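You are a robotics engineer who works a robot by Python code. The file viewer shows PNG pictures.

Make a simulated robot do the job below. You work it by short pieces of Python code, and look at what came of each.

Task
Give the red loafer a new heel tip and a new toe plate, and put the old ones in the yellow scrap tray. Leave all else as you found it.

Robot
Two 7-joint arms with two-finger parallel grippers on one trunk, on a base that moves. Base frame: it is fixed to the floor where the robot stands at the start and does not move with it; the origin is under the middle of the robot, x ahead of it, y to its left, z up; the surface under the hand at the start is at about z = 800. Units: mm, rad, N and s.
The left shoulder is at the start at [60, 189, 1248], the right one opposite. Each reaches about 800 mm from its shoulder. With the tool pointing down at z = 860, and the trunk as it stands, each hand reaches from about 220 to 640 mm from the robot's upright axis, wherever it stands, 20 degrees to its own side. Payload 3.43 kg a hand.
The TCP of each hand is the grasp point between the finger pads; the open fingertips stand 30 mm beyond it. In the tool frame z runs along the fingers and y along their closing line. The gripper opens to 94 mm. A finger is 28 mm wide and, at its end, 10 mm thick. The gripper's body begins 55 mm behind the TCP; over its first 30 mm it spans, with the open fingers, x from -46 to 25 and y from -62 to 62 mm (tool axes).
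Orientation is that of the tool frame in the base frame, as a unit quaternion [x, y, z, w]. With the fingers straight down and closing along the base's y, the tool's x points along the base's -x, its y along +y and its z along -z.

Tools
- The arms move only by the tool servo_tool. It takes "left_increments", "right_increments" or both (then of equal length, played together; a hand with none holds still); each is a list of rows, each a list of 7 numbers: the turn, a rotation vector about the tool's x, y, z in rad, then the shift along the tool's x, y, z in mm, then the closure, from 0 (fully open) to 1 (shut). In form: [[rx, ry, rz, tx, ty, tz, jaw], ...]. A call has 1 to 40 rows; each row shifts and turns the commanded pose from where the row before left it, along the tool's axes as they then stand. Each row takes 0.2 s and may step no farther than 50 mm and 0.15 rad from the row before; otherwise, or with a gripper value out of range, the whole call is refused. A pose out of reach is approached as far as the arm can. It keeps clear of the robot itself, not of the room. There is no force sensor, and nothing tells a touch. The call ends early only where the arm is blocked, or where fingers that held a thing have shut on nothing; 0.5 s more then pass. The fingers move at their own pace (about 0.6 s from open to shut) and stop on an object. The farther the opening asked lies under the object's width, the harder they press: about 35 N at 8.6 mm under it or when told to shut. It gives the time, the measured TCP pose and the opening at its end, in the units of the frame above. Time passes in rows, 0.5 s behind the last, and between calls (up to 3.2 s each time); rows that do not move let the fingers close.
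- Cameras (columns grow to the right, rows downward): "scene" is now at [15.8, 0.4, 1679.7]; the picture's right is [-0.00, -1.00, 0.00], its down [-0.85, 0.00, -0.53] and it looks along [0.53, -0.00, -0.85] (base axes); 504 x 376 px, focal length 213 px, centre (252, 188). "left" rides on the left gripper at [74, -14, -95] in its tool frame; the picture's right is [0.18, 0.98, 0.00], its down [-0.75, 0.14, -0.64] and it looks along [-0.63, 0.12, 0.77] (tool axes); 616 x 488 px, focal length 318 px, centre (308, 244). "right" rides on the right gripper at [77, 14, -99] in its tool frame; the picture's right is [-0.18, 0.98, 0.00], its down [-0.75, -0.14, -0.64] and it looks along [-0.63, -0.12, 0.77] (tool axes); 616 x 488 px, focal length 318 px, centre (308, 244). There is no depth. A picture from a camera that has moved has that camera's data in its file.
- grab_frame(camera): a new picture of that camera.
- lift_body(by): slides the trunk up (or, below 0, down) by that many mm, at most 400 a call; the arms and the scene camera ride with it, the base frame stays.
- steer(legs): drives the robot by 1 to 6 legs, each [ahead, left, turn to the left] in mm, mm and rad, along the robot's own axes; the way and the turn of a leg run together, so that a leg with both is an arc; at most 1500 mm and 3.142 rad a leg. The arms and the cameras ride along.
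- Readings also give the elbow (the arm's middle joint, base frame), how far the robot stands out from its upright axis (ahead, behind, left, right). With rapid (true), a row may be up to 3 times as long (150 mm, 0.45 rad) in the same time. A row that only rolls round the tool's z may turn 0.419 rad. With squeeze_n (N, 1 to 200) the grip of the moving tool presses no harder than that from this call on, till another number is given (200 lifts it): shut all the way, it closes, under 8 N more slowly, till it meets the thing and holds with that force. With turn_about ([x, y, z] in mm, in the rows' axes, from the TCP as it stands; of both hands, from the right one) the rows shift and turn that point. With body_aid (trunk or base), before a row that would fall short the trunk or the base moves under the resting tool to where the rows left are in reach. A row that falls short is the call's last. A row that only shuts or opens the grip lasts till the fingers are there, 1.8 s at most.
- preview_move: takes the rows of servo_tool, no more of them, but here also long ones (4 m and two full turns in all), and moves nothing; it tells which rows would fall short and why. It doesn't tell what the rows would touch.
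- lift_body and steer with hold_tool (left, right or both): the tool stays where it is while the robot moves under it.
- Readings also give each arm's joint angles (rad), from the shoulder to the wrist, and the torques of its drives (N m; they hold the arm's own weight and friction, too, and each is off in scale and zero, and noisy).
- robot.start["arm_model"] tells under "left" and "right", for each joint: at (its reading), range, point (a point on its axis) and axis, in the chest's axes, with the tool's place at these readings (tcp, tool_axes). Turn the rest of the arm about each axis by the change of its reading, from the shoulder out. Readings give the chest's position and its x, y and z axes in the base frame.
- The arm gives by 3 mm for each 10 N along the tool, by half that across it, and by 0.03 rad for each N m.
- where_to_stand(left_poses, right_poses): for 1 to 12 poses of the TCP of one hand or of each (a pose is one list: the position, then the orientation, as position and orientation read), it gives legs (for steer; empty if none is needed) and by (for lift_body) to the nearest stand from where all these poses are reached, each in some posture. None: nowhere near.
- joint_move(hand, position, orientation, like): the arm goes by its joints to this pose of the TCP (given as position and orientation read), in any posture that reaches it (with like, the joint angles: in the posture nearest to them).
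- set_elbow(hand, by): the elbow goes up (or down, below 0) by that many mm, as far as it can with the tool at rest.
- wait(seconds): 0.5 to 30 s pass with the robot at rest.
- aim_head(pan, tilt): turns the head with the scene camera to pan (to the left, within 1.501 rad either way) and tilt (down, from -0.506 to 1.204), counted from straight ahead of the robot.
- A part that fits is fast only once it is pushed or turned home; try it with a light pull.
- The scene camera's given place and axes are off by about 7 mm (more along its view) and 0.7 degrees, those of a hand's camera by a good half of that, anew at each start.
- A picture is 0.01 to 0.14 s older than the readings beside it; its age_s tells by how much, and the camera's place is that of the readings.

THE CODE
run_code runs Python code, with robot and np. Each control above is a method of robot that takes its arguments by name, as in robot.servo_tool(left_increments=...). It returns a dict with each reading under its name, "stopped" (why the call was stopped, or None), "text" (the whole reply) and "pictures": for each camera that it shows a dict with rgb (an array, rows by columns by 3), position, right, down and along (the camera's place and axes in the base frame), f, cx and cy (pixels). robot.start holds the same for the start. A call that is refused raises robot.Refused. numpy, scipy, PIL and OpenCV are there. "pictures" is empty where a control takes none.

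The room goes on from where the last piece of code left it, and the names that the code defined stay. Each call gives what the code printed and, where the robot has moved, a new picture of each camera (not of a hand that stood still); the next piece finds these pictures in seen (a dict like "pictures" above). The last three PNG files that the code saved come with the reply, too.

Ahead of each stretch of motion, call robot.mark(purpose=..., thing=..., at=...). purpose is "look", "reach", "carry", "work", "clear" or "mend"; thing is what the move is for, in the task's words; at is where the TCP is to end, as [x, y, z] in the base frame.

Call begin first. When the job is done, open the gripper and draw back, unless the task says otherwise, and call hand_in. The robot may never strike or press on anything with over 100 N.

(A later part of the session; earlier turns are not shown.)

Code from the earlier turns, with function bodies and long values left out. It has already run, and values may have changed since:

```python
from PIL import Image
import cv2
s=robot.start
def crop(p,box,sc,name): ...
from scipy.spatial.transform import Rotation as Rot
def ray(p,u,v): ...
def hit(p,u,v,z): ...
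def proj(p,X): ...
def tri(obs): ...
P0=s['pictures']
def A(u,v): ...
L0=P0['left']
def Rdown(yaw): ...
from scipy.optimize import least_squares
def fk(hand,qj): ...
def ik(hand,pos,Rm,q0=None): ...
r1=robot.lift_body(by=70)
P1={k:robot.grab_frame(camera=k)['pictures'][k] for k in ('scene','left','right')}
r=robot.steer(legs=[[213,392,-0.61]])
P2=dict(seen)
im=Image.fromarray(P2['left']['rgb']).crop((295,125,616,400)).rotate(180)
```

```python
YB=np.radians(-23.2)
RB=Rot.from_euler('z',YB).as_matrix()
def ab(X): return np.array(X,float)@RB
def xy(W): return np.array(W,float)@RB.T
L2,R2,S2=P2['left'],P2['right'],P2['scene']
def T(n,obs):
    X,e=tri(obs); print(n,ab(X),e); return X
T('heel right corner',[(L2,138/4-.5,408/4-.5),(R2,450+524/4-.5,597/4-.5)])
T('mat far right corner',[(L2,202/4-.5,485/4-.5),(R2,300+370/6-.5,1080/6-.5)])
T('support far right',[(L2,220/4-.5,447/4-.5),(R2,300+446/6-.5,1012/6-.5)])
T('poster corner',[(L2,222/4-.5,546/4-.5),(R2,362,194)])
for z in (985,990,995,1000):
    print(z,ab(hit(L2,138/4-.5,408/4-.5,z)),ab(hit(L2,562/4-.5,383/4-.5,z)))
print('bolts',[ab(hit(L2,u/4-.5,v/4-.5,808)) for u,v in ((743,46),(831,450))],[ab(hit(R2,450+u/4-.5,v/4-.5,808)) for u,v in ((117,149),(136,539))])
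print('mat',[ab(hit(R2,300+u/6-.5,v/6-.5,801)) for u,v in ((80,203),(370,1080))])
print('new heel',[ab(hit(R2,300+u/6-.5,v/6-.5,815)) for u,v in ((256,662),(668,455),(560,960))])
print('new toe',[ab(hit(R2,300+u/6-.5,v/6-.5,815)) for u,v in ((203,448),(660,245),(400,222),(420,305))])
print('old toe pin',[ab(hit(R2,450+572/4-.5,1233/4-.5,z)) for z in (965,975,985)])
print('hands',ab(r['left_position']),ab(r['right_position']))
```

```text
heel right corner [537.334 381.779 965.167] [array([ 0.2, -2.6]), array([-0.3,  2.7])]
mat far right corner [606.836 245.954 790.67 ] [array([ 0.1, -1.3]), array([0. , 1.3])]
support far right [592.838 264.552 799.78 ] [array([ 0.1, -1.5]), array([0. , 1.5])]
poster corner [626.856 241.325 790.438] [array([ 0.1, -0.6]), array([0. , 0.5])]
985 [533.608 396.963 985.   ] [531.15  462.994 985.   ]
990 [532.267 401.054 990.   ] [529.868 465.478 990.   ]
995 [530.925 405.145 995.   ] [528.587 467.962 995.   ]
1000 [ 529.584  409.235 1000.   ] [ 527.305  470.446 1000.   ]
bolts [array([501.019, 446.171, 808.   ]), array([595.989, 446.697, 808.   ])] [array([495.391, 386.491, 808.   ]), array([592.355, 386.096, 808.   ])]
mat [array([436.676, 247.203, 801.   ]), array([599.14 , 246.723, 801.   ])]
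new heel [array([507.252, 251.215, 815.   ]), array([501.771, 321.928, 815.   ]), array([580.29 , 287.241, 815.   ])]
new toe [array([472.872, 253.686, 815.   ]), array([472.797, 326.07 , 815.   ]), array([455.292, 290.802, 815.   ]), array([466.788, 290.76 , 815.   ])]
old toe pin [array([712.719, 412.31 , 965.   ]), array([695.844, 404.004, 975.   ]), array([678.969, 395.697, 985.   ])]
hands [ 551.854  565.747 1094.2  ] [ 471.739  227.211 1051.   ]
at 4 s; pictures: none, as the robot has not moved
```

```python
def camR(p): 
    M=np.stack([p['right'],p['down'],p['along']],1); u,_,vt=np.linalg.svd(M); return u@vt
for PP,rr in ((P0,s),(P1,r1),(P2,r)):
  for h in ('left','right'):
    Rt=Rot.from_quat(rr[h+'_orientation']).as_matrix()
    print(h,Rt.T@(PP[h]['position']-rr[h+'_position']),(Rt.T@camR(PP[h])).T.ravel().round(4).tolist())
def gcrop(p,box,sc,name,pts=None,gam=1.0,grid=10,lines=None):
    a=(p['rgb'] if isinstance(p,dict) else p)[box[1]:box[3],box[0]:box[2]]
    a=(255*(a/255.)**gam).astype(np.uint8)
    a=cv2.resize(a,None,fx=sc,fy=sc,interpolation=cv2.INTER_CUBIC)
    f=lambda u,v:(int(round((u-box[0]+.5)*sc-.5)),int(round((v-box[1]+.5)*sc-.5)))
    if grid:
        for u in range((box[0]//grid+1)*grid,box[2],grid):
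            x=f(u,0)[0]; cv2.line(a,(x,0),(x,8),(255,255,0),1); cv2.putText(a,str(u),(x-12,20),0,.4,(255,255,0),1)
            for v in range((box[1]//grid+1)*grid,box[3],grid): cv2.circle(a,f(u,v),1,(255,255,0),-1)
        for v in range((box[1]//grid+1)*grid,box[3],grid):
            y=f(0,v)[1]; cv2.line(a,(0,y),(8,y),(255,255,0),1); cv2.putText(a,str(v),(10,y+4),0,.4,(255,255,0),1)
    if pts is not None:
        for u,v in pts: cv2.circle(a,f(u,v),2,(255,0,255),-1)
    if lines is not None:
        for ln in lines: cv2.polylines(a,[np.array([f(u,v) for u,v in ln])],False,(0,255,255),1,cv2.LINE_AA)
    Image.fromarray(a).save(name)
Rt=Rot.from_quat(s['left_orientation']).as_matrix()
RcN=Rt.T@camR(L0); tcN=np.array([74,-14,-95.])
def mkcam(R,t,rgb=None): return dict(position=np.array(t,float),right=R[:,0],down=R[:,1],along=R[:,2],f=318.2,cx=307.5,cy=243.5,rgb=rgb)
CT=mkcam(RcN,tcN)
ln=[proj(CT,[[14,sg*46.85,-30],[14,sg*46.85,30],[-14,sg*46.85,30],[-14,sg*46.85,-30]]) for sg in (1,-1)]
gcrop(L0,(120,140,240,300),7,'a.png',gam=.7,lines=ln)
gcrop(L2,(375,175,495,335),7,'b.png',gam=.7,lines=ln)
```

```text
left [ 74.3   -14.807 -96.33 ] [0.184, 0.9829, 0.0031, -0.7541, 0.1431, -0.641, -0.6305, 0.1156, 0.7676]
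right [ 77.398  17.1   -99.291] [-0.1837, 0.983, 0.0004, -0.7506, -0.14, -0.6458, -0.6348, -0.1189, 0.7635]
left [ 73.892 -15.508 -95.884] [0.1844, 0.9828, 0.0019, -0.7548, 0.1429, -0.6402, -0.6295, 0.1167, 0.7682]
right [  76.501   14.3   -100.024] [-0.1843, 0.9829, -0.0002, -0.753, -0.1413, -0.6426, -0.6316, -0.1183, 0.7662]
left [ 71.983 -15.277 -96.14 ] [0.1849, 0.9828, -0.0001, -0.7527, 0.1416, -0.6429, -0.6318, 0.1189, 0.7659]
right [  78.347   14.787 -100.259] [-0.1832, 0.9831, -0.0025, -0.7523, -0.1418, -0.6434, -0.6329, -0.116, 0.7655]
at 4 s; pictures: a.png, b.png
```

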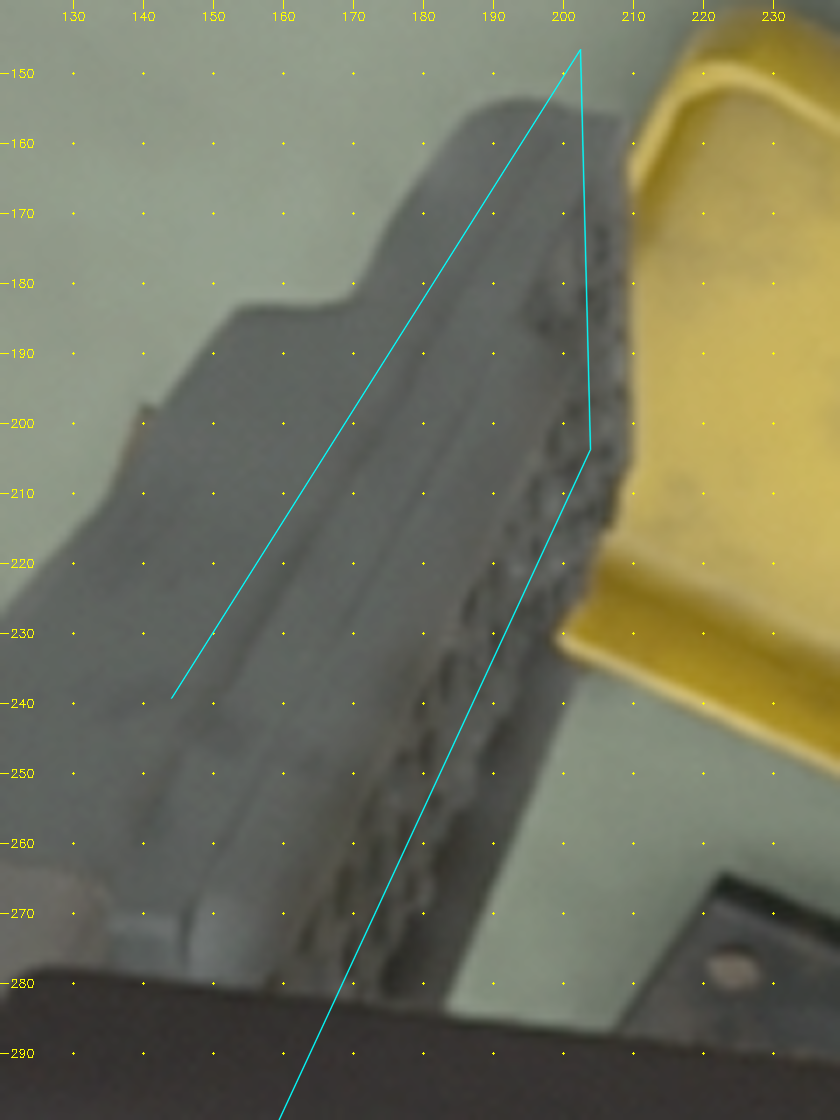

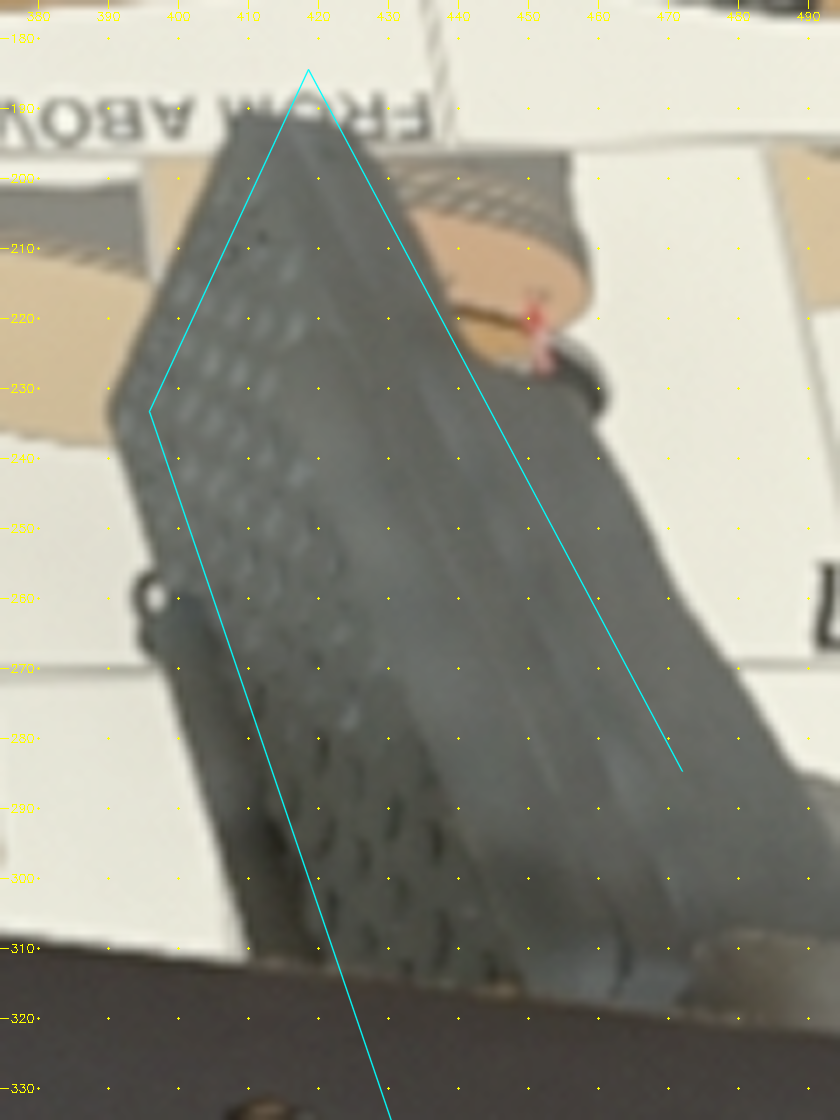

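```python
from scipy.interpolate import PchipInterpolator, CubicSpline
RBr=Rot.from_matrix(RB)
def Rw(yaw_deg,tilt=(0,0)): # tool orientation in the bench frame
    return Rot.from_rotvec([tilt[0],tilt[1],0])*Rdown(np.radians(yaw_deg))
def meas(r,h): return ab(r[h+'_position']), RBr.inv()*Rot.from_quat(r[h+'_orientation'])
def yawtilt(Rr):
    D=Rr*Rdown(0).inv(); e=D.as_euler('zyx'); return np.degrees(e[0]),e[2],e[1]
CMD={}
for h in ('left','right'):
    pm,Rm=meas(r,h); CMD[h]=dict(p=pm,yaw=np.degrees(-0.609-YB),tilt=np.zeros(2),jaw=0.0)
    print(h,pm,yawtilt(Rm),CMD[h]['yaw'])
LOG=[dict(name='start',cmd=dict(CMD['left']),r=r,pic=P2['left'])]
def rows_from(h,S):
    c=CMD[h]; p0=c['p'];R0_=Rw(c['yaw'],c['tilt']);rows=[]
    for st in S:
        R1=Rw(st[3],st[4:6]); rows.append([*(R0_.inv()*R1).as_rotvec(),*R0_.inv().apply(st[:3]-p0),float(np.clip(st[6],0,1))]); p0=st[:3];R0_=R1
    return [[float(x) for x in row] for row in rows]
def state(h):
    c=CMD[h]; return np.r_[c['p'],c['yaw'],c['tilt'],c['jaw']]
def plan(h,keys):
    # keys: list of (rows, dict of changes); monotone cubic in time, at rest at both ends
    K=[state(h)];Tk=[0]
    for n,d in keys:
        k=K[-1].copy()
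        if 'p' in d:k[:3]=d['p']
        if 'dp' in d:k[:3]+=d['dp']
        if 'yaw' in d:k[3]=d['yaw']
        if 'tilt' in d:k[4:6]=d['tilt']
        if 'jaw' in d:k[6]=d['jaw']
        K.append(k);Tk.append(Tk[-1]+n)
    f=PchipInterpolator([-1]+Tk+[Tk[-1]+1],np.array([K[0]]+K+[K[-1]]))
    return f(np.arange(1,Tk[-1]+1))
def check(h,keys):
    S=plan(h,keys); rows=np.array(rows_from(h,S))
    print(len(rows),'rows; max turn',np.linalg.norm(rows[:,:3],axis=1).max(),'max step',np.linalg.norm(rows[:,3:6],axis=1).max())
    print(robot.preview_move(**{h+'_increments':rows.tolist()})['text']); return S
def go(h,keys,name='',**kw):
    S=plan(h,keys); rows=rows_from(h,S)
    r=robot.servo_tool(**{h+'_increments':rows},**kw)
    e=S[-1]; CMD[h]=dict(p=e[:3].copy(),yaw=e[3],tilt=e[4:6].copy(),jaw=e[6])
    pm,Rm=meas(r,h)
    pic=robot.grab_frame(camera=h)['pictures'][h]
    if h=='left': LOG.append(dict(name=name,cmd=dict(CMD[h]),r=r,pic=pic))
    print(len(LOG)-1,name,'t',r['t'],'stopped',r['stopped'],'cmd',e[:4],'meas',pm,np.array(yawtilt(Rm)),'open',r[h+'_opening'],'tq',r[h+'_joint torques'])
    return r
def mark(purpose,thing,W): robot.mark(purpose=purpose,thing=thing,at=[float(round(x,1)) for x in xy(W)])
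mark('reach','old heel tip',[512,416,997])
r=go('left',[(7,dict(p=[505,416,1055],yaw=0))],'hover heel')
print(r['text'])
```

```text
left [ 551.854  565.747 1094.2  ] (np.float64(-11.603888141422724), np.float64(0.0017881546086436356), np.float64(0.002192341991710922)) -11.693129723467132
right [ 471.739  227.211 1051.   ] (np.float64(-11.603764311765797), np.float64(-0.00020209604235935097), np.float64(0.00199024810211057)) -11.693129723467132
1 hover heel t 7.0 stopped None cmd [ 505.  416. 1055.    0.] meas [ 506.11   417.107 1055.5  ] [ 0.131 -0.002 -0.002] open 93.7 tq [-0.15, -10.34, -6.8, -0.86, -0.06, 0.1, 0.05]
t: 7.0
left_position: [629.5, 184.0, 1055.5]
left_orientation: [0.2, 0.98, -0.001, 0.001]
left_opening: 93.7
left_joint angles: [-0.401, 0.438, 0.515, 2.061, -0.005, 0.124, 0.609]
left_joint torques: [-0.15, -10.34, -6.8, -0.86, -0.06, 0.1, 0.05]
left_elbow: [586.9, 241.8, 1525.2]
right_position: [524.5, 22.4, 1050.6]
right_orientation: [0.298, 0.955, 0.0, -0.002]
right_opening: 93.9
right_joint angles: [-0.269, 0.487, 0.452, 2.122, -0.002, 0.082, 0.271]
right_joint torques: [0.6, -9.69, -6.11, -1.02, -0.02, 0.03, -0.09]
right_elbow: [470.2, 42.5, 1526.9]
left joints allow a turn about the tool's z of: [3.491, -2.443]
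trunk travel left (down, up): [-890.0, 100.0]
robot x, y, heading: [315.3, 307.5, -0.61]
stands out: [377.0, 265.0, 275.0, 270.0]
chest position: [318.7, 306.1, 1317.2]
chest axes: [[0.8217, -0.5699, -0.0013], [0.5699, 0.8217, 0.0001], [0.001, -0.0009, 1.0]]
head pan, tilt: [-0.003, 1.009]
at 7 s; pictures: scene, left
```

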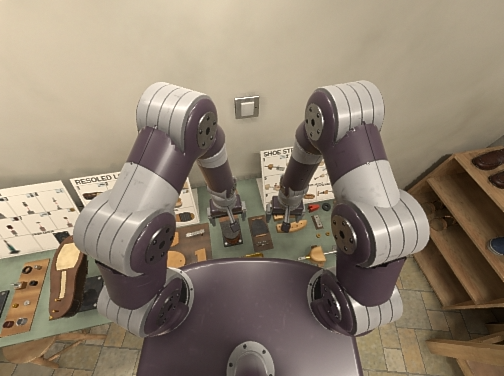

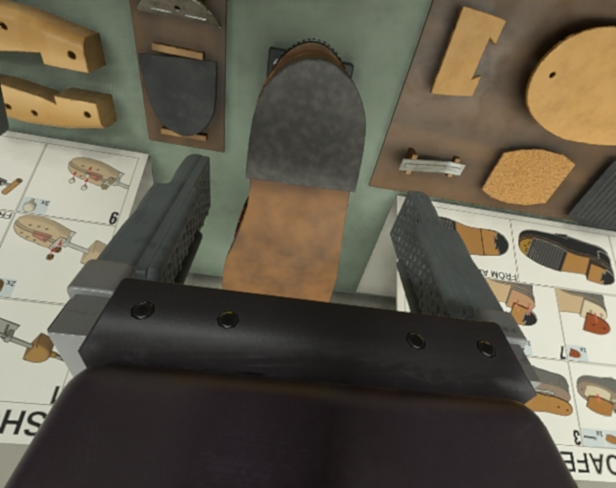

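```python
CAL=dict(R=Rot.from_matrix(np.array([[0.1844,0.9828,0.0016],[-0.7539,0.1425,-0.6414],[-0.6306,0.1171,0.7672]]).T),t=np.array([74,-14.3,-95.3]))
def toolpose(i):
    e=LOG[i]
    if 'fit' in e: return e['fit']
    c=e['cmd']; pm,Rm=meas(e['r'],'left'); Rc=Rw(c['yaw'],c['tilt'])
    return 0.5*(c['p']+pm), Rot.from_rotvec(0.5*(Rm*Rc.inv()).as_rotvec())*Rc
def cam(i):
    pt,Rt=toolpose(i); return mkcam((Rt*CAL['R']).as_matrix(),pt+Rt.apply(CAL['t']),LOG[i]['pic']['rgb'])
def ortho(c,z,a0,a1,b0,b1,sc):
    # picture: a up, b to the left
    aa=a1-(np.arange(int((a1-a0)*sc))+.5)/sc; bb=b1-(np.arange(int((b1-b0)*sc))+.5)/sc
    G=np.stack(np.broadcast_arrays(aa[:,None],bb[None,:],z),-1).astype(float)
    uv=proj(c,G).astype(np.float32)
    return cv2.remap(c['rgb'],uv[...,0],uv[...,1],cv2.INTER_CUBIC),uv
def showortho(cs,z,a0,a1,b0,b1,sc,name,gam=.8,step=10,lines=None):
    out=[]
    for c in cs:
        im,_=ortho(c,z,a0,a1,b0,b1,sc); im=(255*(im/255.)**gam).astype(np.uint8)
        for a in range(int(np.ceil(a0/step))*step,int(a1),step):
            cv2.putText(im,str(a),(2,int((a1-a)*sc)+4),0,.38,(255,255,0),1)
            for b in range(int(np.ceil(b0/step))*step,int(b1),step): cv2.circle(im,(int((b1-b)*sc),int((a1-a)*sc)),1,(255,255,0),-1)
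        for b in range(int(np.ceil(b0/step))*step,int(b1),step): cv2.putText(im,str(b),(int((b1-b)*sc)-11,10),0,.38,(255,255,0),1)
        if lines is not None:
            for ln in lines: cv2.polylines(im,[np.array([[((b1-q_[1])*sc-.5)*16,((a1-q_[0])*sc-.5)*16] for q_ in ln]).round().astype(np.int32)],False,(0,255,255),1,cv2.LINE_AA,4)
        out.append(im)
    Image.fromarray(np.hstack(out)).save(name)
gcrop(LOG[1]['pic'],(235,35,385,205),6,'a.png',gam=.7)
showortho([cam(0),cam(1)],966,450,560,365,465,6,'b.png')
```

```text
at 7 s; pictures: a.png, b.png
```

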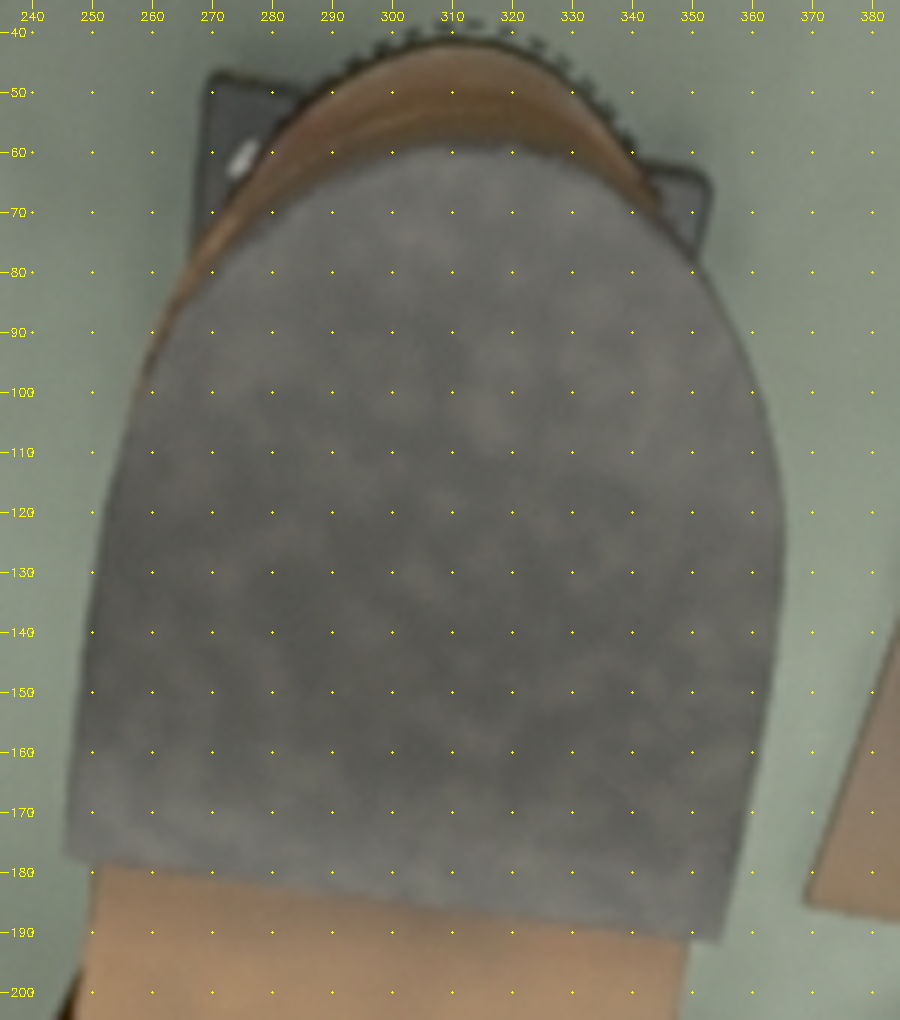

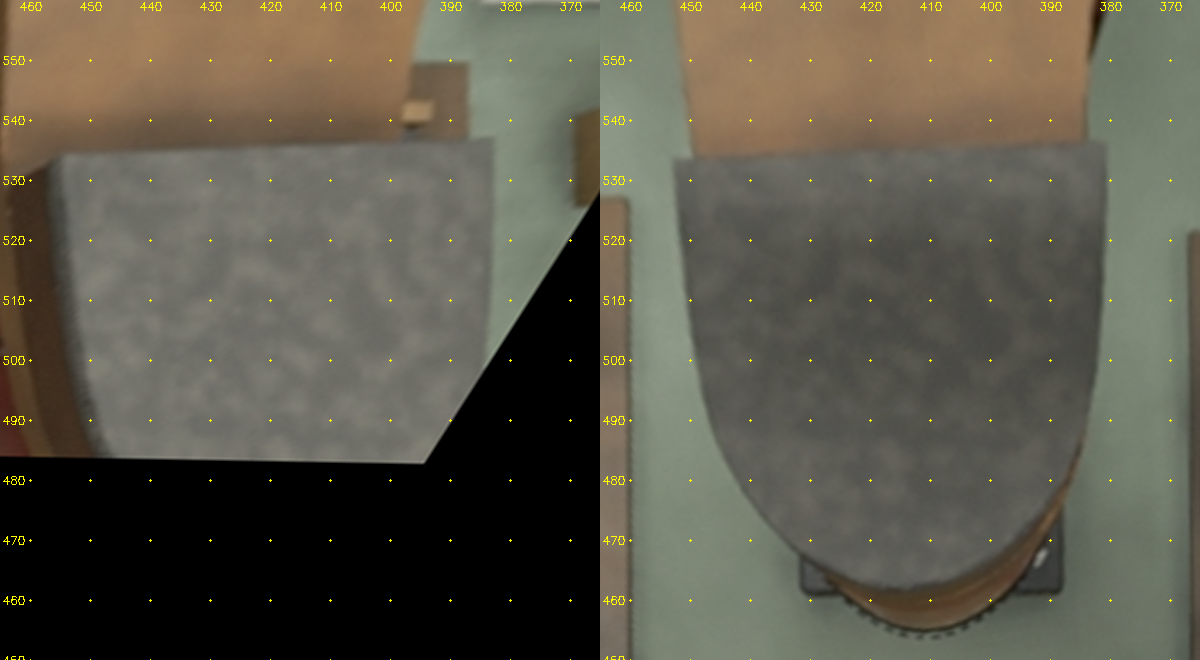

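```python
def J(w): return 1-w/94.
r=go('left',[(4,dict(p=[503,416,1014],yaw=1.5,jaw=J(82)))],'above heel')
PR3=robot.grab_frame(camera='right')['pictures']['right']
gcrop(PR3,(500,0,616,160),6,'a.png',gam=.7)
```

```text
2 above heel t 8.5 stopped None cmd [ 503.   416.  1014.     1.5] meas [ 504.351  416.897 1013.8  ] [1.412 0.002 0.002] open 80.9 tq [0.15, -10.31, -6.64, -1.17, 0.0, 0.12, -0.05]
at 8 s; pictures: scene, left, a.png
```

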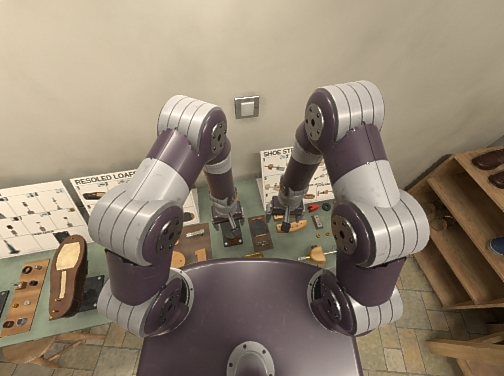

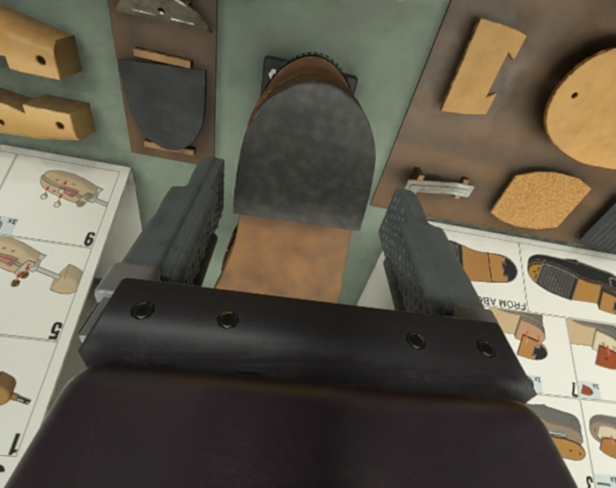

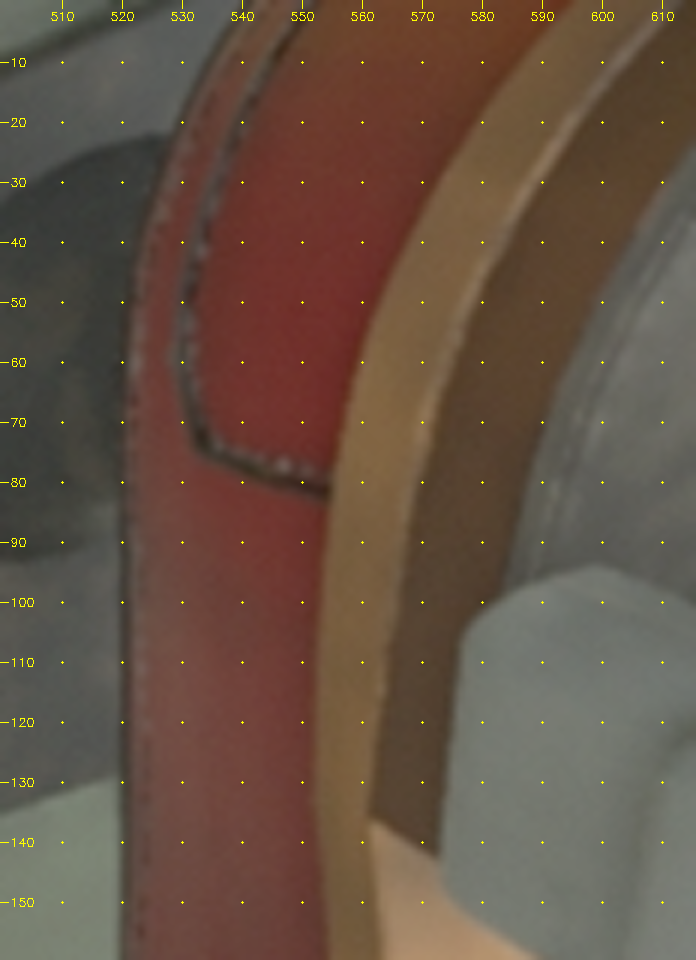

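```python
from scipy.sparse import lil_matrix
sift=cv2.SIFT_create(contrastThreshold=0.012,edgeThreshold=8)
def gmask(w):
    m=np.full((488,616),255,np.uint8)
    cv2.fillPoly(m,[np.array([[0,470],[45,380],[40,320],[75,255],[130,270],[520,305],[545,400],[610,488],[0,488]])],0)
    for sg in (1,-1):
        pts=[[x,sg*(w/2+y),z] for x in (-17,17) for y,z in ((-7,33),(10,33),(-7,-50),(22,-50),(20,10))]
        cv2.fillConvexPoly(m,cv2.convexHull(proj(CT,pts).astype(np.int32)),0)
    return m
def feats(i):
    e=LOG[i]
    if 'ft' in e: return e['ft']
    c=cam(i); o=c['position']; H=300.;sc=1.6
    im,uv=ortho(c,o[2]-H,o[0]-400,o[0]+400,o[1]-400,o[1]+400,sc)
    aa=o[0]+400-(np.arange(im.shape[0])+.5)/sc; bb=o[1]+400-(np.arange(im.shape[1])+.5)/sc
    front=((aa[:,None]-o[0])*c['along'][0]+(bb[None]-o[1])*c['along'][1]-H*c['along'][2])>50
    m0=gmask(e['r']['left_opening'])
    if 'hide' in e: cv2.fillPoly(m0,[np.array(e['hide'],np.int32)],0)
    m=cv2.remap(m0,uv[...,0],uv[...,1],cv2.INTER_NEAREST)*front.astype(np.uint8); m=cv2.erode(m,np.ones((11,11),np.uint8))
    k,d=sift.detectAndCompute(cv2.cvtColor(im,cv2.COLOR_RGB2GRAY),m)
    keep=[j for j,kk in enumerate(k) if kk.size<16]
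    P=np.array([k[j].pt for j in keep])-0.25
    G=np.c_[o[0]+400-(P[:,1]+.5)/sc,o[1]+400-(P[:,0]+.5)/sc,np.full(len(P),o[2]-H)]
    e['ft']=(proj(c,G),d[keep],np.array([k[j].angle for j in keep])); return e['ft']
def tracks(ids,tol=3.5,ok=None):
    par={}
    def find(x):
        while par.setdefault(x,x)!=x: x=par[x]
        return x
    C={i:cam(i) for i in ids}
    for ii,i in enumerate(ids):
        for j in ids[ii+1:]:
            ui,di,ai=feats(i);uj,dj,aj=feats(j)
            for m1,m2 in cv2.BFMatcher().knnMatch(di,dj,2):
                if m1.distance<.75*m2.distance and abs((ai[m1.queryIdx]-aj[m1.trainIdx]+180)%360-180)<25:
                    X,e=tri([(C[i],*ui[m1.queryIdx]),(C[j],*uj[m1.trainIdx])])
                    if np.abs(e).max()<tol and 740<X[2]<1120 and (ok is None or ok(X,i,j)):
                        par[find((i,*ui[m1.queryIdx].round(2)))]=find((j,*uj[m1.trainIdx].round(2)))
    G={}
    for x in list(par): G.setdefault(find(x),[]).append(x)
    return [g for g in G.values() if len(g)>=2 and len({x[0] for x in g})==len(g)]
TR=tracks([0,1,2]); print(len(TR),sum(len(t)==3 for t in TR))
C={i:cam(i) for i in range(3)}
for t in TR:
    if any(x[0]==0 for x in t):
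        X,e=tri([(C[i],u,v) for i,u,v in t]); print(X.round(1),[x[0] for x in t],np.abs(e).max())
```

```text
320 116
[625.1 783.6 860.8] [1, 0] 2.2
[630.1 838.2 764.9] [1, 0] 1.1
[608.3 816.5 792.8] [1, 0] 0.4
[640.6 784.8 833.5] [1, 0] 0.4
[630.6 791.9 812.5] [1, 0] 0.2
[658.1 770.  846.7] [1, 0] 0.1
[649.6 732.4 843. ] [1, 0, 2] 0.9
[640.7 731.5 830.2] [1, 0] 0.3
[639.4 732.  826.2] [1, 0, 2] 0.9
[564.7 735.9 805.8] [1, 0, 2] 0.6
[590.5 736.9 803.2] [1, 0, 2] 0.8
[572.8 730.4 805.9] [1, 0, 2] 0.7
[565.5 730.2 806.2] [1, 0, 2] 0.7
[559.2 730.5 805.6] [1, 0, 2] 0.8
[578.9 729.4 805.9] [1, 0, 2] 0.7
[555.8 729.2 806.4] [1, 0, 2] 0.8
[575.3 729.  805.9] [1, 0, 2] 0.7
[569.8 727.9 807.7] [1, 0] 0.3
[543.9 728.  805.9] [1, 0, 2] 0.7
[553.1 726.3 807.9] [1, 0] 0.3
[572.4 727.1 805.6] [1, 0, 2] 0.7
[546.7 726.9 805.7] [1, 0, 2] 0.6
[550.9 724.9 805.9] [1, 0, 2] 0.8
[553.6 722.9 806. ] [1, 0, 2] 0.8
[543.3 721.5 806. ] [1, 0, 2] 0.9
[549.1 720.8 806.6] [1, 0, 2] 0.6
[533.5 720.5 805.8] [1, 0, 2] 0.8
[551.9 720.1 806.1] [1, 0, 2] 0.9
[574.4 719.8 805.9] [1, 0, 2] 0.9
[557.8 719.2 806.1] [1, 0, 2] 0.8
[543.  717.3 806.2] [1, 0, 2] 0.8
[531.6 714.9 806.7] [1, 0, 2] 0.8
[585.6 714.6 806. ] [1, 0, 2] 0.7
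[564.9 714.3 806.3] [1, 0, 2] 0.7
[536.1 713.6 806.8] [1, 0, 2] 0.6
[624.8 711.5 804.7] [1, 0] 0.2
[547.  711.1 805.8] [1, 0, 2] 0.7
[564.3 709.1 806.1] [1, 0, 2] 0.7
[571.  706.5 808.3] [1, 0] 0.2
[548.3 707.1 805.9] [1, 0, 2] 0.8
[537.3 706.4 806.1] [1, 0, 2] 0.7
[568.3 705.8 807.1] [1, 0] 0.2
[556.1 705.7 805.8] [1, 0, 2] 0.8
[549.4 704.3 805.7] [1, 0, 2] 0.7
[578.6 703.5 806.5] [1, 0, 2] 0.8
[562.3 702.5 808.8] [1, 0] 0.2
[581.8 702.2 808.2] [1, 0] 0.1
[551.7 703.1 806.2] [1, 0, 2] 0.7
[587.6 703.  805.8] [1, 0, 2] 0.8
[592.1 701.9 806.6] [1, 0, 2] 0.7
[553.1 700.6 806.5] [1, 0, 2] 0.8
[593.8 700.1 805.9] [1, 0, 2] 0.8
[585.7 699.  806. ] [1, 0, 2] 0.8
[565.4 698.4 806.1] [1, 0, 2] 0.7
[539.1 696.8 806.2] [1, 0, 2] 0.7
[574.6 696.  806.5] [1, 0, 2] 0.8
[562.9 696.  806.2] [1, 0, 2] 0.6
[546.5 694.9 806. ] [1, 0, 2] 0.8
[556.3 693.8 808. ] [1, 0] 0.0
[567.4 694.6 806.2] [1, 0, 2] 0.7
[550.6 693.1 808.2] [1, 0] 0.1
[560.8 694.  805.8] [1, 0, 2] 0.7
[579.2 693.5 806.1] [1, 0, 2] 0.8
[543.6 693.2 806.4] [1, 0, 2] 0.7
[575.  692.7 806.3] [1, 0, 2] 0.9
[539.4 692.4 805.7] [1, 0, 2] 0.8
[558.6 690.5 806.2] [1, 0, 2] 0.7
[553.2 687.1 808.9] [1, 0] 0.1
[591.7 688.1 806.1] [1, 0, 2] 0.8
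[577.7 688.  806. ] [1, 0, 2] 0.7
[533.9 687.  806. ] [1, 0, 2] 0.7
[555.8 686.3 806.5] [1, 0, 2] 0.8
[589.  685.6 806.1] [1, 0, 2] 0.8
[580.1 685.3 805.5] [1, 0, 2] 0.8
[570.8 683.8 807.9] [1, 0] 0.2
[557.6 683.8 806.1] [1, 0, 2] 0.7
[554.1 683.3 805.6] [1, 0, 2] 0.7
[543.5 682.8 806.8] [1, 0, 2] 0.8
[575.6 682.5 805.8] [1, 0, 2] 0.7
[534.  680.6 806.1] [1, 0, 2] 0.8
[586.5 681.  804.8] [1, 0, 2] 0.8
[580.6 679.9 806.1] [1, 0] 0.0
[571.3 679.6 806. ] [1, 0, 2] 0.7
[596.1 678.6 808.9] [1, 0] 0.3
[536.7 679.1 806.2] [1, 0, 2] 0.8
[549.2 679.1 806.1] [1, 0, 2] 0.8
[590.3 678.6 806.4] [1, 0, 2] 0.7
[576.  678.  806.2] [1, 0, 2] 0.7
[553.2 676.4 806.3] [1, 0, 2] 0.7
[563.1 676.4 805.9] [1, 0, 2] 0.9
[538.7 675.3 808.3] [1, 0] 0.2
[549.4 676.  806.4] [1, 0, 2] 0.9
[554.6 674.3 806.2] [1, 0, 2] 0.6
[579.6 674.1 806. ] [1, 0, 2] 0.7
[566.3 673.5 806.5] [1, 0, 2] 0.7
[561.6 672.  806.3] [1, 0, 2] 0.8
[556.6 671.3 807.7] [1, 0] 0.2
[548.4 671.2 806.2] [1, 0, 2] 0.8
[544.6 671.2 805.7] [1, 0, 2] 0.8
[582.  669.5 806.3] [1, 0, 2] 0.6
[546.8 668.7 806. ] [1, 0, 2] 0.8
[560.2 666.6 806.1] [1, 0, 2] 0.7
[563.3 666.5 806.2] [1, 0, 2] 0.7
[540.3 665.8 808.1] [1, 0] 0.1
[586.3 666.2 806.4] [1, 0, 2] 0.7
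[548.4 666.2 805.9] [1, 0, 2] 0.8
[589.8 666.  805.6] [1, 0, 2] 0.7
[543.9 665.  806.3] [1, 0, 2] 0.8
[565.7 664.9 806.3] [1, 0, 2] 0.8
[557.6 664.4 806.3] [1, 0, 2] 0.8
[554.3 664.  806.2] [1, 0, 2] 0.7
[565.7 661.4 805.9] [1, 0, 2] 0.7
[553.7 658.8 805.6] [1, 0, 2] 0.7
[579.7 657.7 807.2] [1, 0] 0.2
[590.8 658.  806.2] [1, 0, 2] 0.8
[582.4 657.3 806.3] [1, 0, 2] 0.8
[586.2 657.  806.3] [1, 0, 2] 0.9
[546.6 654.9 806.3] [1, 0, 2] 0.9
[586.3 652.8 806.1] [1, 0, 2] 1.3
[543.  652.3 806. ] [1, 0, 2] 0.5
[579.6 608.5 802.2] [1, 0, 2] 0.6
[567.6 607.8 807. ] [1, 0] 0.1
[561.3 608.3 802.4] [1, 0, 2] 0.5
[569.7 606.1 807.5] [1, 0] 0.2
[582.5 602.9 805.7] [1, 0] 0.2
[568.4 538.8 819.4] [1, 0] 0.2
[500.1 412.5 963.3] [1, 0, 2] 1.1
[503.3 394.  963.2] [1, 0, 2] 1.1
[587.4 266.1 804.7] [1, 0, 2] 0.7
[638.6 199.6 821.8] [1, 0, 2] 0.7
[582.6 736.4 805.1] [2, 0, 1] 0.8
[587.  735.4 804.5] [2, 0] 0.6
[560.7 735.4 804.4] [2, 0] 0.5
[581.2 731.5 805.6] [2, 0] 0.5
[550.4 727.9 805.3] [2, 0] 0.5
[555.7 725.9 805.1] [2, 0] 0.5
[539.3 725.6 805.6] [2, 0] 0.3
[554.8 720.3 805.8] [2, 0, 1] 0.7
[535.6 719.  804.5] [2, 0] 0.6
[563.3 716.7 805.2] [2, 0] 0.4
[548.8 715.9 804.6] [2, 0] 0.5
[540.1 715.3 805. ] [2, 0] 0.6
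[568.7 715.6 804.2] [2, 0] 0.7
[553.5 713.8 805. ] [2, 0] 0.6
[544.3 711.5 805.9] [2, 0, 1] 0.9
[568.2 711.4 805.6] [2, 0] 0.5
[559.4 711.5 804.3] [2, 0] 0.5
[552.8 707.4 806. ] [2, 0, 1] 0.7
[585.6 707.2 805.3] [2, 0] 0.5
[597.1 704.9 806.3] [2, 0, 1] 0.8
[560.5 705.1 805. ] [2, 0] 0.5
[572.6 704.7 804.9] [2, 0] 0.5
[576.8 700.8 804.5] [2, 0] 0.5
[548.7 699.6 805.3] [2, 0] 0.6
[532.8 699.1 806.4] [2, 0, 1] 0.6
[551.2 697.9 805.1] [2, 0] 0.6
[593.5 696.8 805.7] [2, 0, 1] 0.7
[538.4 694.5 806.1] [2, 0, 1] 0.7
[534.5 692.8 805.7] [2, 0] 0.5
[547.7 692.8 805.4] [2, 0] 0.4
[561.8 691.5 805.6] [2, 0, 1] 0.7
[541.8 691.  805. ] [2, 0] 0.5
[578.7 690.8 805.3] [2, 0] 0.4
[549.8 687.5 806.2] [2, 0, 1] 0.8
[537.5 687.1 806.3] [2, 0, 1] 0.7
[586.  686.2 806.4] [2, 0] 0.5
[552.2 686.1 804.7] [2, 0] 0.5
[575.3 685.3 805.3] [2, 0] 0.5
[597.7 681.6 815.7] [2, 0] 1.5
[568.3 683.6 805.4] [2, 0] 0.6
[541.7 681.6 806. ] [2, 0, 1] 0.8
[583.9 681.8 803.9] [2, 0] 0.5
[546.3 676.6 805.1] [2, 0] 0.6
[543.6 676.3 805.1] [2, 0] 0.5
[553.5 668.9 804.7] [2, 0] 0.6
[583.8 667.6 805.5] [2, 0, 1] 0.7
[576.1 666.6 805.6] [2, 0] 0.5
[568.6 666.2 806.1] [2, 0, 1] 0.8
[574.2 664.8 804.8] [2, 0] 0.9
[570.1 664.4 804.6] [2, 0] 0.6
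[562.  660.3 805.1] [2, 0] 0.6
[546.5 659.9 805.1] [2, 0] 0.6
[568.4 658.5 805.3] [2, 0] 0.5
[542.3 657.  805.1] [2, 0] 0.6
[566.5 655.9 804.3] [2, 0] 0.6
[593.1 654.  805. ] [2, 0] 0.6
[603.4 250.7 792.7] [2, 0] 0.1
[643. 219. 831.] [2, 0] 0.8
[645.6 213.5 835. ] [2, 0] 0.6
[645.9 206.4 834.1] [2, 0] 0.5
[644.6 201.7 832.3] [2, 0] 0.4
[642.9 198.5 830.1] [2, 0] 0.4
[648.4 208.4 841.3] [2, 0] 0.8
at 8 s; pictures: none, as the robot has not moved
```

```python
def patchtrack(X,ids,half=7,srch=3,sc=3,minc=.6,hp=3.0):
    X=np.array(X,float); out=[]
    def pa(i,h):
        im,uv=ortho(cam(i),X[2],X[0]-h-6,X[0]+h+6+1e-6,X[1]-h-6,X[1]+h+6+1e-6,sc)
        g=cv2.cvtColor(im,cv2.COLOR_RGB2GRAY).astype(np.float32); g=cv2.GaussianBlur(g,(0,0),.35*sc)-cv2.GaussianBlur(g,(0,0),hp*sc)
        k=6*sc; u=uv[k:-k,k:-k]
        good=u[...,0].min()>1 and u[...,0].max()<614 and u[...,1].min()>1 and u[...,1].max()<486
        return g[k:-k,k:-k],good
    ref,g0=pa(ids[0],half)
    if not g0: return None
    out=[(ids[0],*proj(cam(ids[0]),X))]
    for i in ids[1:]:
        im,g=pa(i,half+srch)
        if not g: continue
        m=cv2.matchTemplate(im,ref,cv2.TM_CCOEFF_NORMED); y,x=np.unravel_index(m.argmax(),m.shape)
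        if m.max()<minc or min(x,y)==0 or max(x,y)==m.shape[0]-1: continue
        dy=.5*(m[y-1,x]-m[y+1,x])/(m[y-1,x]-2*m[y,x]+m[y+1,x]); dx=.5*(m[y,x-1]-m[y,x+1])/(m[y,x-1]-2*m[y,x]+m[y,x+1])
        out.append((i,*proj(cam(i),X+[srch-(y+dy)/sc,srch-(x+dx)/sc,0])))
    return out if len(out)>1 else None
def gridtracks(aa,bb,z,ids,**kw):
    return [t for a in aa for b in bb for t in [patchtrack([a,b,z],ids,**kw)] if t]
CAL0=dict(CAL)
def BA(ids,groups,sig=.25,verbose=True,fixt=False,nocmd=(),extra=None,commit=True):
    # groups: list of (tracks, planar?)
    T_=[t for g,_ in groups for t in g]; gid=np.array([k for k,(g,_) in enumerate(groups) for t in g]); pl=np.array([groups[k][1] for k in gid])
    C={i:cam(i) for i in ids}; ix={i:k for k,i in enumerate(ids)}
    X0=np.array([tri([(C[i],u,v) for i,u,v in t])[0] for t in T_])
    oi=np.array([ix[i] for t in T_ for i,u,v in t]); op=np.array([k for k,t in enumerate(T_) for _ in t]); ouv=np.array([[u,v] for t in T_ for i,u,v in t])
    Pc=np.array([LOG[i]['cmd']['p'] for i in ids]); Rc=Rot.concatenate([Rw(LOG[i]['cmd']['yaw'],LOG[i]['cmd']['tilt']) for i in ids])
    Mm=[meas(LOG[i]['r'],'left') for i in ids]; dPm=np.array([m[0] for m in Mm])-Pc; dRm=(Rot.concatenate([m[1] for m in Mm])*Rc.inv()).as_rotvec()
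    # the camera's reported place is a second reading
    Rp=Rot.concatenate([RBr.inv()*Rot.from_matrix(camR(LOG[i]['pic']))*CAL0['R'].inv() for i in ids]); dRp=(Rp*Rc.inv()).as_rotvec()
    dPp=np.array([ab(LOG[i]['pic']['position']) for i in ids])-Rp.apply(CAL0['t'])-Pc
    n=len(ids); wc=np.array([0.02 if i in nocmd else 1. for i in ids])[:,None]
    def unpack(x):
        Rcal=CAL0['R']*Rot.from_rotvec(x[:3]/300); tcal=CAL0['t']+x[3:6]; off=x[6:12]; D=x[12:12+6*n].reshape(n,6)
        return Rcal,tcal,off,D
    W=np.ones(len(oi)); Xs=X0.copy()
    def cams(x):
        Rcal,tcal,off,D=unpack(x); Rt=Rot.from_rotvec(D[:,3:]/300)*Rc
        return (Rt*Rcal).as_matrix(),Pc+D[:,:3]+Rt.apply(tcal)
    def solveX(x):
        Rm,o=cams(x); X=Xs.copy()
        for it in range(3):
            d=np.einsum('nij,ni->nj',Rm[oi],X[op]-o[oi]); e=np.c_[307.5+318.2*d[:,0]/d[:,2],243.5+318.2*d[:,1]/d[:,2]]-ouv
            if it==2: break
            Jm=318.2/d[:,2,None,None]*np.stack([Rm[oi][:,:,k]-Rm[oi][:,:,2]*(d[:,k]/d[:,2])[:,None] for k in (0,1)],1)
            H=np.zeros((len(X),3,3));g=np.zeros((len(X),3)); np.add.at(H,op,np.einsum('nki,nkj->nij',Jm,Jm)); np.add.at(g,op,np.einsum('nki,nk->ni',Jm,e))
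            H+=np.eye(3)*1e-6; Hi=np.linalg.inv(H); X=X-np.einsum('nij,nj->ni',Hi,g)
        return X,e,np.sqrt(Hi[:,2,2])*sig
    def res(x):
        Rcal,tcal,off,D=unpack(x); X,e,sz=solveX(x); out=[(e/sig).ravel()]
        for k,(g,p_) in enumerate(groups):
            if p_:
                m=gid==k; w=1/(sz[m]**2+.1**2); out.append((X[m,2]-(w*X[m,2]).sum()/w.sum())*np.sqrt(w))
        out=np.concatenate(out); out=np.sign(out)*np.sqrt(4*np.log1p(out**2/4))
        pri=[x[:3]/300/.006,x[3:6]/(.01 if fixt else 3.),off[:3]/1.5,off[3:]/300/.003,(wc*(D[:,:3]-off[:3])/.5).ravel(),(wc*(D[:,3:]-off[3:])/300/.003).ravel(),((D[:,:3]-dPm)/.8).ravel(),((D[:,3:]/300-dRm)/.002).ravel(),((D[:,:3]-dPp)/.8).ravel(),((D[:,3:]/300-dRp)/.002).ravel()]
        if extra: pri.append(extra(Rcal,tcal))
        return np.concatenate([out]+pri)
    x0=np.zeros(12+6*n); x0[:3]=(CAL0['R'].inv()*CAL['R']).as_rotvec()*300; x0[3:6]=CAL['t']-CAL0['t']
    for k,i in enumerate(ids):
        pt,Rt=toolpose(i); x0[12+6*k:15+6*k]=pt-Pc[k]; x0[15+6*k:18+6*k]=(Rt*Rc[k].inv()).as_rotvec()*300
    sol=least_squares(res,x0,diff_step=None,max_nfev=30); x=sol.x
    Rcal,tcal,off,D=unpack(x); X,e,sz=solveX(x); sd=np.sqrt(np.diag(np.linalg.inv(sol.jac.T@sol.jac)))
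    if commit:
        CAL['R']=Rcal;CAL['t']=tcal
        for k,i in enumerate(ids): LOG[i]['fit']=(Pc[k]+D[k,:3],Rot.from_rotvec(D[k,3:]/300)*Rc[k])
    if verbose:
        print('med err',np.median(np.abs(e)),'cal rot deg',np.degrees(x[:3]/300),'+-',np.degrees(sd[:3]/300),'t',tcal,'+-',sd[3:6],'off',off[:3],off[3:]/300)
        for k,i in enumerate(ids): print(i,'fit-cmd',D[k,:3].round(2),D[k,3:]/300,'meas',dPm[k].round(1),dRm[k],'pic',dPp[k].round(1),dRp[k])
        for k,(g,p_) in enumerate(groups):
            m=(gid==k)
            if p_ and m.sum(): w=1/(sz[m]**2+.01); print('plane',k,m.sum(),'z',(w*X[m,2]).sum()/w.sum(),'median',np.median(X[m,2]))
    return [X[gid==k] for k in range(len(groups))]
def where(t): return tri([(cam(i),u,v) for i,u,v in t])[0]
Gheel=gridtracks(range(494,530,8),range(394,442,8),963,[1,0,2])+gridtracks([478,486],range(402,432,8),963,[1,2])
Gsole=gridtracks(range(560,600,10),range(400,440,10),944,[1,0,2],half=9,srch=4,hp=5)
print(len(Gheel),len(Gsole))
iscork=lambda X: 525<X[0]<600 and 650<X[1]<740 and abs(X[2]-806)<5
Gcork=[t for t in TR if iscork(where(t)) and len(t)==3]; Grest=[t for t in TR if not iscork(where(t))]
out=BA([0,1,2],[(Gheel,True),(Gsole,False),(Gcork,True),(Grest,False)],fixt=True)
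print(out[0][:,2].round(1)); print(out[1].round(1))
```

```text
38 16
med err 0.04759556284930966 cal rot deg [-0.029 -0.186  0.153] +- [0.14  0.13  0.135] t [ 74.  -14.3 -95.3] +- [0.01 0.01 0.01] off [0.994 0.343 0.396] [0.001 0.    0.001]
0 fit-cmd [0.95 0.14 0.29] [0.002 0.001 0.002] meas [0. 0. 0.] [0.002 0.002 0.002] pic [ 2.  -1.2  1. ] [0.003 0.    0.002]
1 fit-cmd [ 0.9   0.35 -0.22] [ 0.001 -0.001  0.001] meas [1.1 1.1 0.5] [-0.002 -0.002  0.002] pic [ 0.9  1.1 -0.2] [ 0.    -0.003  0.001]
2 fit-cmd [1.24 0.58 1.16] [ 0.001 -0.    -0.001] meas [ 1.4  0.9 -0.2] [ 0.002  0.002 -0.002] pic [1.1 0.3 1.5] [ 0.002  0.001 -0.   ]
plane 0 38 z 963.3457464393433 median 963.3655477630562
plane 2 108 z 806.7190647443268 median 806.749307352047
[963.  963.2 963.1 963.1 963.5 963.4 962.9 963.4 963.5 963.4 963.3 963.4 963.4 963.3 963.4 963.4 963.4 963.4 963.2 963.3 963.4 963.4 963.4 963.4 963.3 963.3
 963.3 963.4 963.5 963.5 962.2 964.  962.8 963.  963.6 963.6 963.8 963.2]
[[556.9 399.5 949. ]
 [555.8 408.6 951.3]
 [554.7 418.5 953. ]
 [554.6 428.3 953. ]
 [566.7 399.2 949.2]
 [565.7 409.  950.7]
 [565.2 418.5 951.5]
 [565.7 428.3 950.9]
 [574.4 399.2 952. ]
 [574.7 408.8 951.8]
 [574.6 418.4 951.9]
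 [575.  428.1 951.5]
 [582.1 399.3 954.5]
 [584.  408.8 952.1]
 [591.1 418.7 945.4]
 [583.1 427.7 953.4]]
at 8 s; pictures: none, as the robot has not moved
```

```python
CT=mkcam(CAL['R'].as_matrix(),CAL['t'])
from scipy.ndimage import map_coordinates, gaussian_filter
def edgefit(rgb,p0,p1,w=3.5,n=20):
    p0=np.array(p0,float);p1=np.array(p1,float); d=(p1-p0)/np.linalg.norm(p1-p0); nn=np.array([-d[1],d[0]])
    ss=np.linspace(-w,w,57); pts=[]; im=rgb.astype(float)
    for t in np.linspace(0,1,n):
        c=p0+(p1-p0)*t
        pr=np.mean([np.stack([map_coordinates(im[...,k],[(c[1]+o*d[1]+ss*nn[1]),(c[0]+o*d[0]+ss*nn[0])],order=1) for k in range(3)],1) for o in (-1,-.5,0,.5,1)],0)
        g=np.linalg.norm(gaussian_filter(pr,(4,0),order=(1,0),mode='nearest'),axis=1); j=g.argmax(); gg=np.clip(g-.5*g[j],0,None)*(abs(ss-ss[j])<2)
        pts.append(c+nn*(gg*ss).sum()/gg.sum())
    return np.array(pts)
def onplane(c,pts,z): return np.array([hit(c,u,v,z) for u,v in pts])
E={}
E[(0,-1)]=edgefit(LOG[0]['pic']['rgb'],(209,163),(210,200)); E[(0,1)]=edgefit(LOG[0]['pic']['rgb'],(405,197),(392,228))
E[(1,-1)]=edgefit(LOG[1]['pic']['rgb'],(209,163),(210,200)); E[(1,1)]=edgefit(LOG[1]['pic']['rgb'],(405,197),(392,228))
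E[(2,-1)]=edgefit(LOG[2]['pic']['rgb'],(224,166),(223,203)); E[(2,1)]=edgefit(LOG[2]['pic']['rgb'],(393,195),(380,226))
for k,v in E.items():
    G=onplane(CT,v,30); print(k,np.polyfit(G[:,0],G[:,1],1),G[0],G[-1])
gcrop(LOG[2]['pic'],(180,145,260,255),9,'a.png',gam=.7,pts=E[(2,-1)])
gcrop(LOG[2]['pic'],(350,170,430,280),9,'b.png',gam=.7,pts=E[(2,1)])
```

```text
(0, -1) [ -0.012 -44.667] [  6.993 -44.72   30.   ] [-11.642 -44.527  30.   ]
(0, 1) [-0.003 43.247] [ 6.2   43.131 30.   ] [-11.742  43.277  30.   ]
(1, -1) [ -0.005 -44.665] [  7.003 -44.673  30.   ] [-11.647 -44.548  30.   ]
(1, 1) [ 0.003 43.259] [ 6.171 43.251 30.   ] [-11.734  43.246  30.   ]
(2, -1) [  0.004 -38.614] [  6.734 -38.521  30.   ] [-12.206 -38.577  30.   ]
(2, 1) [-0.003 37.153] [ 6.274 37.108 30.   ] [-11.667  37.155  30.   ]
at 8 s; pictures: a.png, b.png
```

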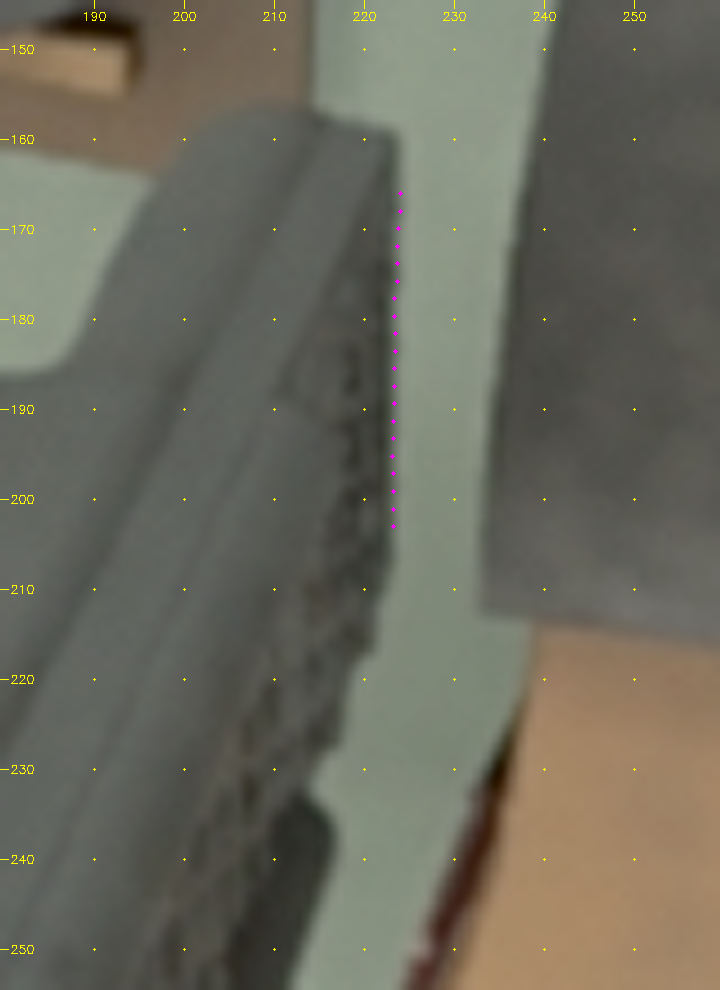

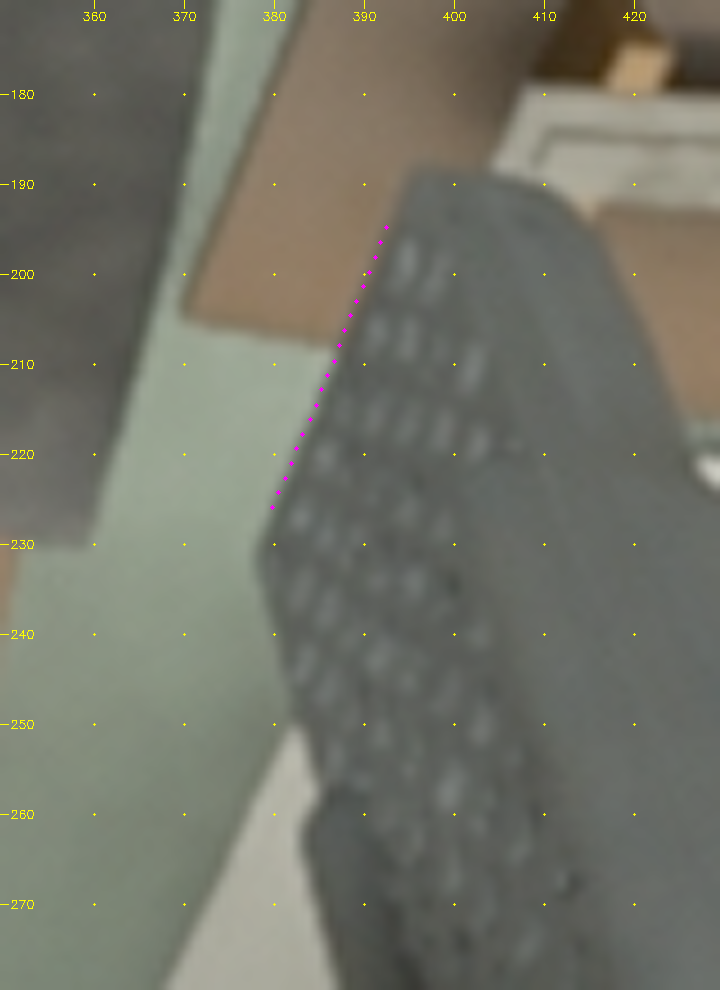

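```python
k=0.941
CAL['t']=np.array([76/k,-13.58/k,30-125.3/k]); print(CAL['t'])
CT=mkcam(CAL['R'].as_matrix(),CAL['t'])
gcrop(R2,(550,110,600,160),16,'a.png',gam=.7,grid=5)
gcrop(L2,(110,50,170,110),14,'c.png',gam=.7,grid=5)
ZH=963.35+(-95.3-CAL['t'][2]); print(ZH)
showortho([cam(1),cam(2)],ZH,445,545,365,465,6,'b.png')
def toab(p):
    return mkcam(RB.T@camR(p),ab(p['position']),p['rgb'])
CR2=toab(R2)
X=hit(CR2,580.7,148.7,965); print(X,[proj(CR2,X-[0,0,d]) for d in (0,2,4,5,6,7,8,20,22,24)])
X=hit(cam(0),140,95.3,ZH); print(X,[proj(cam(0),X-[0,0,d]) for d in (0,2,4,5,6,7,8,20,22,24)])
```

```text
[  80.765  -14.431 -103.156]
971.2062167906482
[536.019 382.281 965.   ] [array([580.7, 148.7]), array([578.562, 147.36 ]), array([576.457, 146.04 ]), array([575.417, 145.388]), array([574.385, 144.74 ]), array([573.36 , 144.098]), array([572.344, 143.461]), array([560.724, 136.175]), array([558.885, 135.023]), array([557.073, 133.887])]
[528.763 454.551 971.206] [array([140. ,  95.3]), array([141.203,  94.459]), array([142.389,  93.629]), array([142.976,  93.219]), array([143.558,  92.812]), array([144.136,  92.407]), array([144.711,  92.006]), array([151.301,  87.398]), array([152.347,  86.665]), array([153.38 ,  85.943])]
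at 8 s; pictures: a.png, c.png, b.png
```

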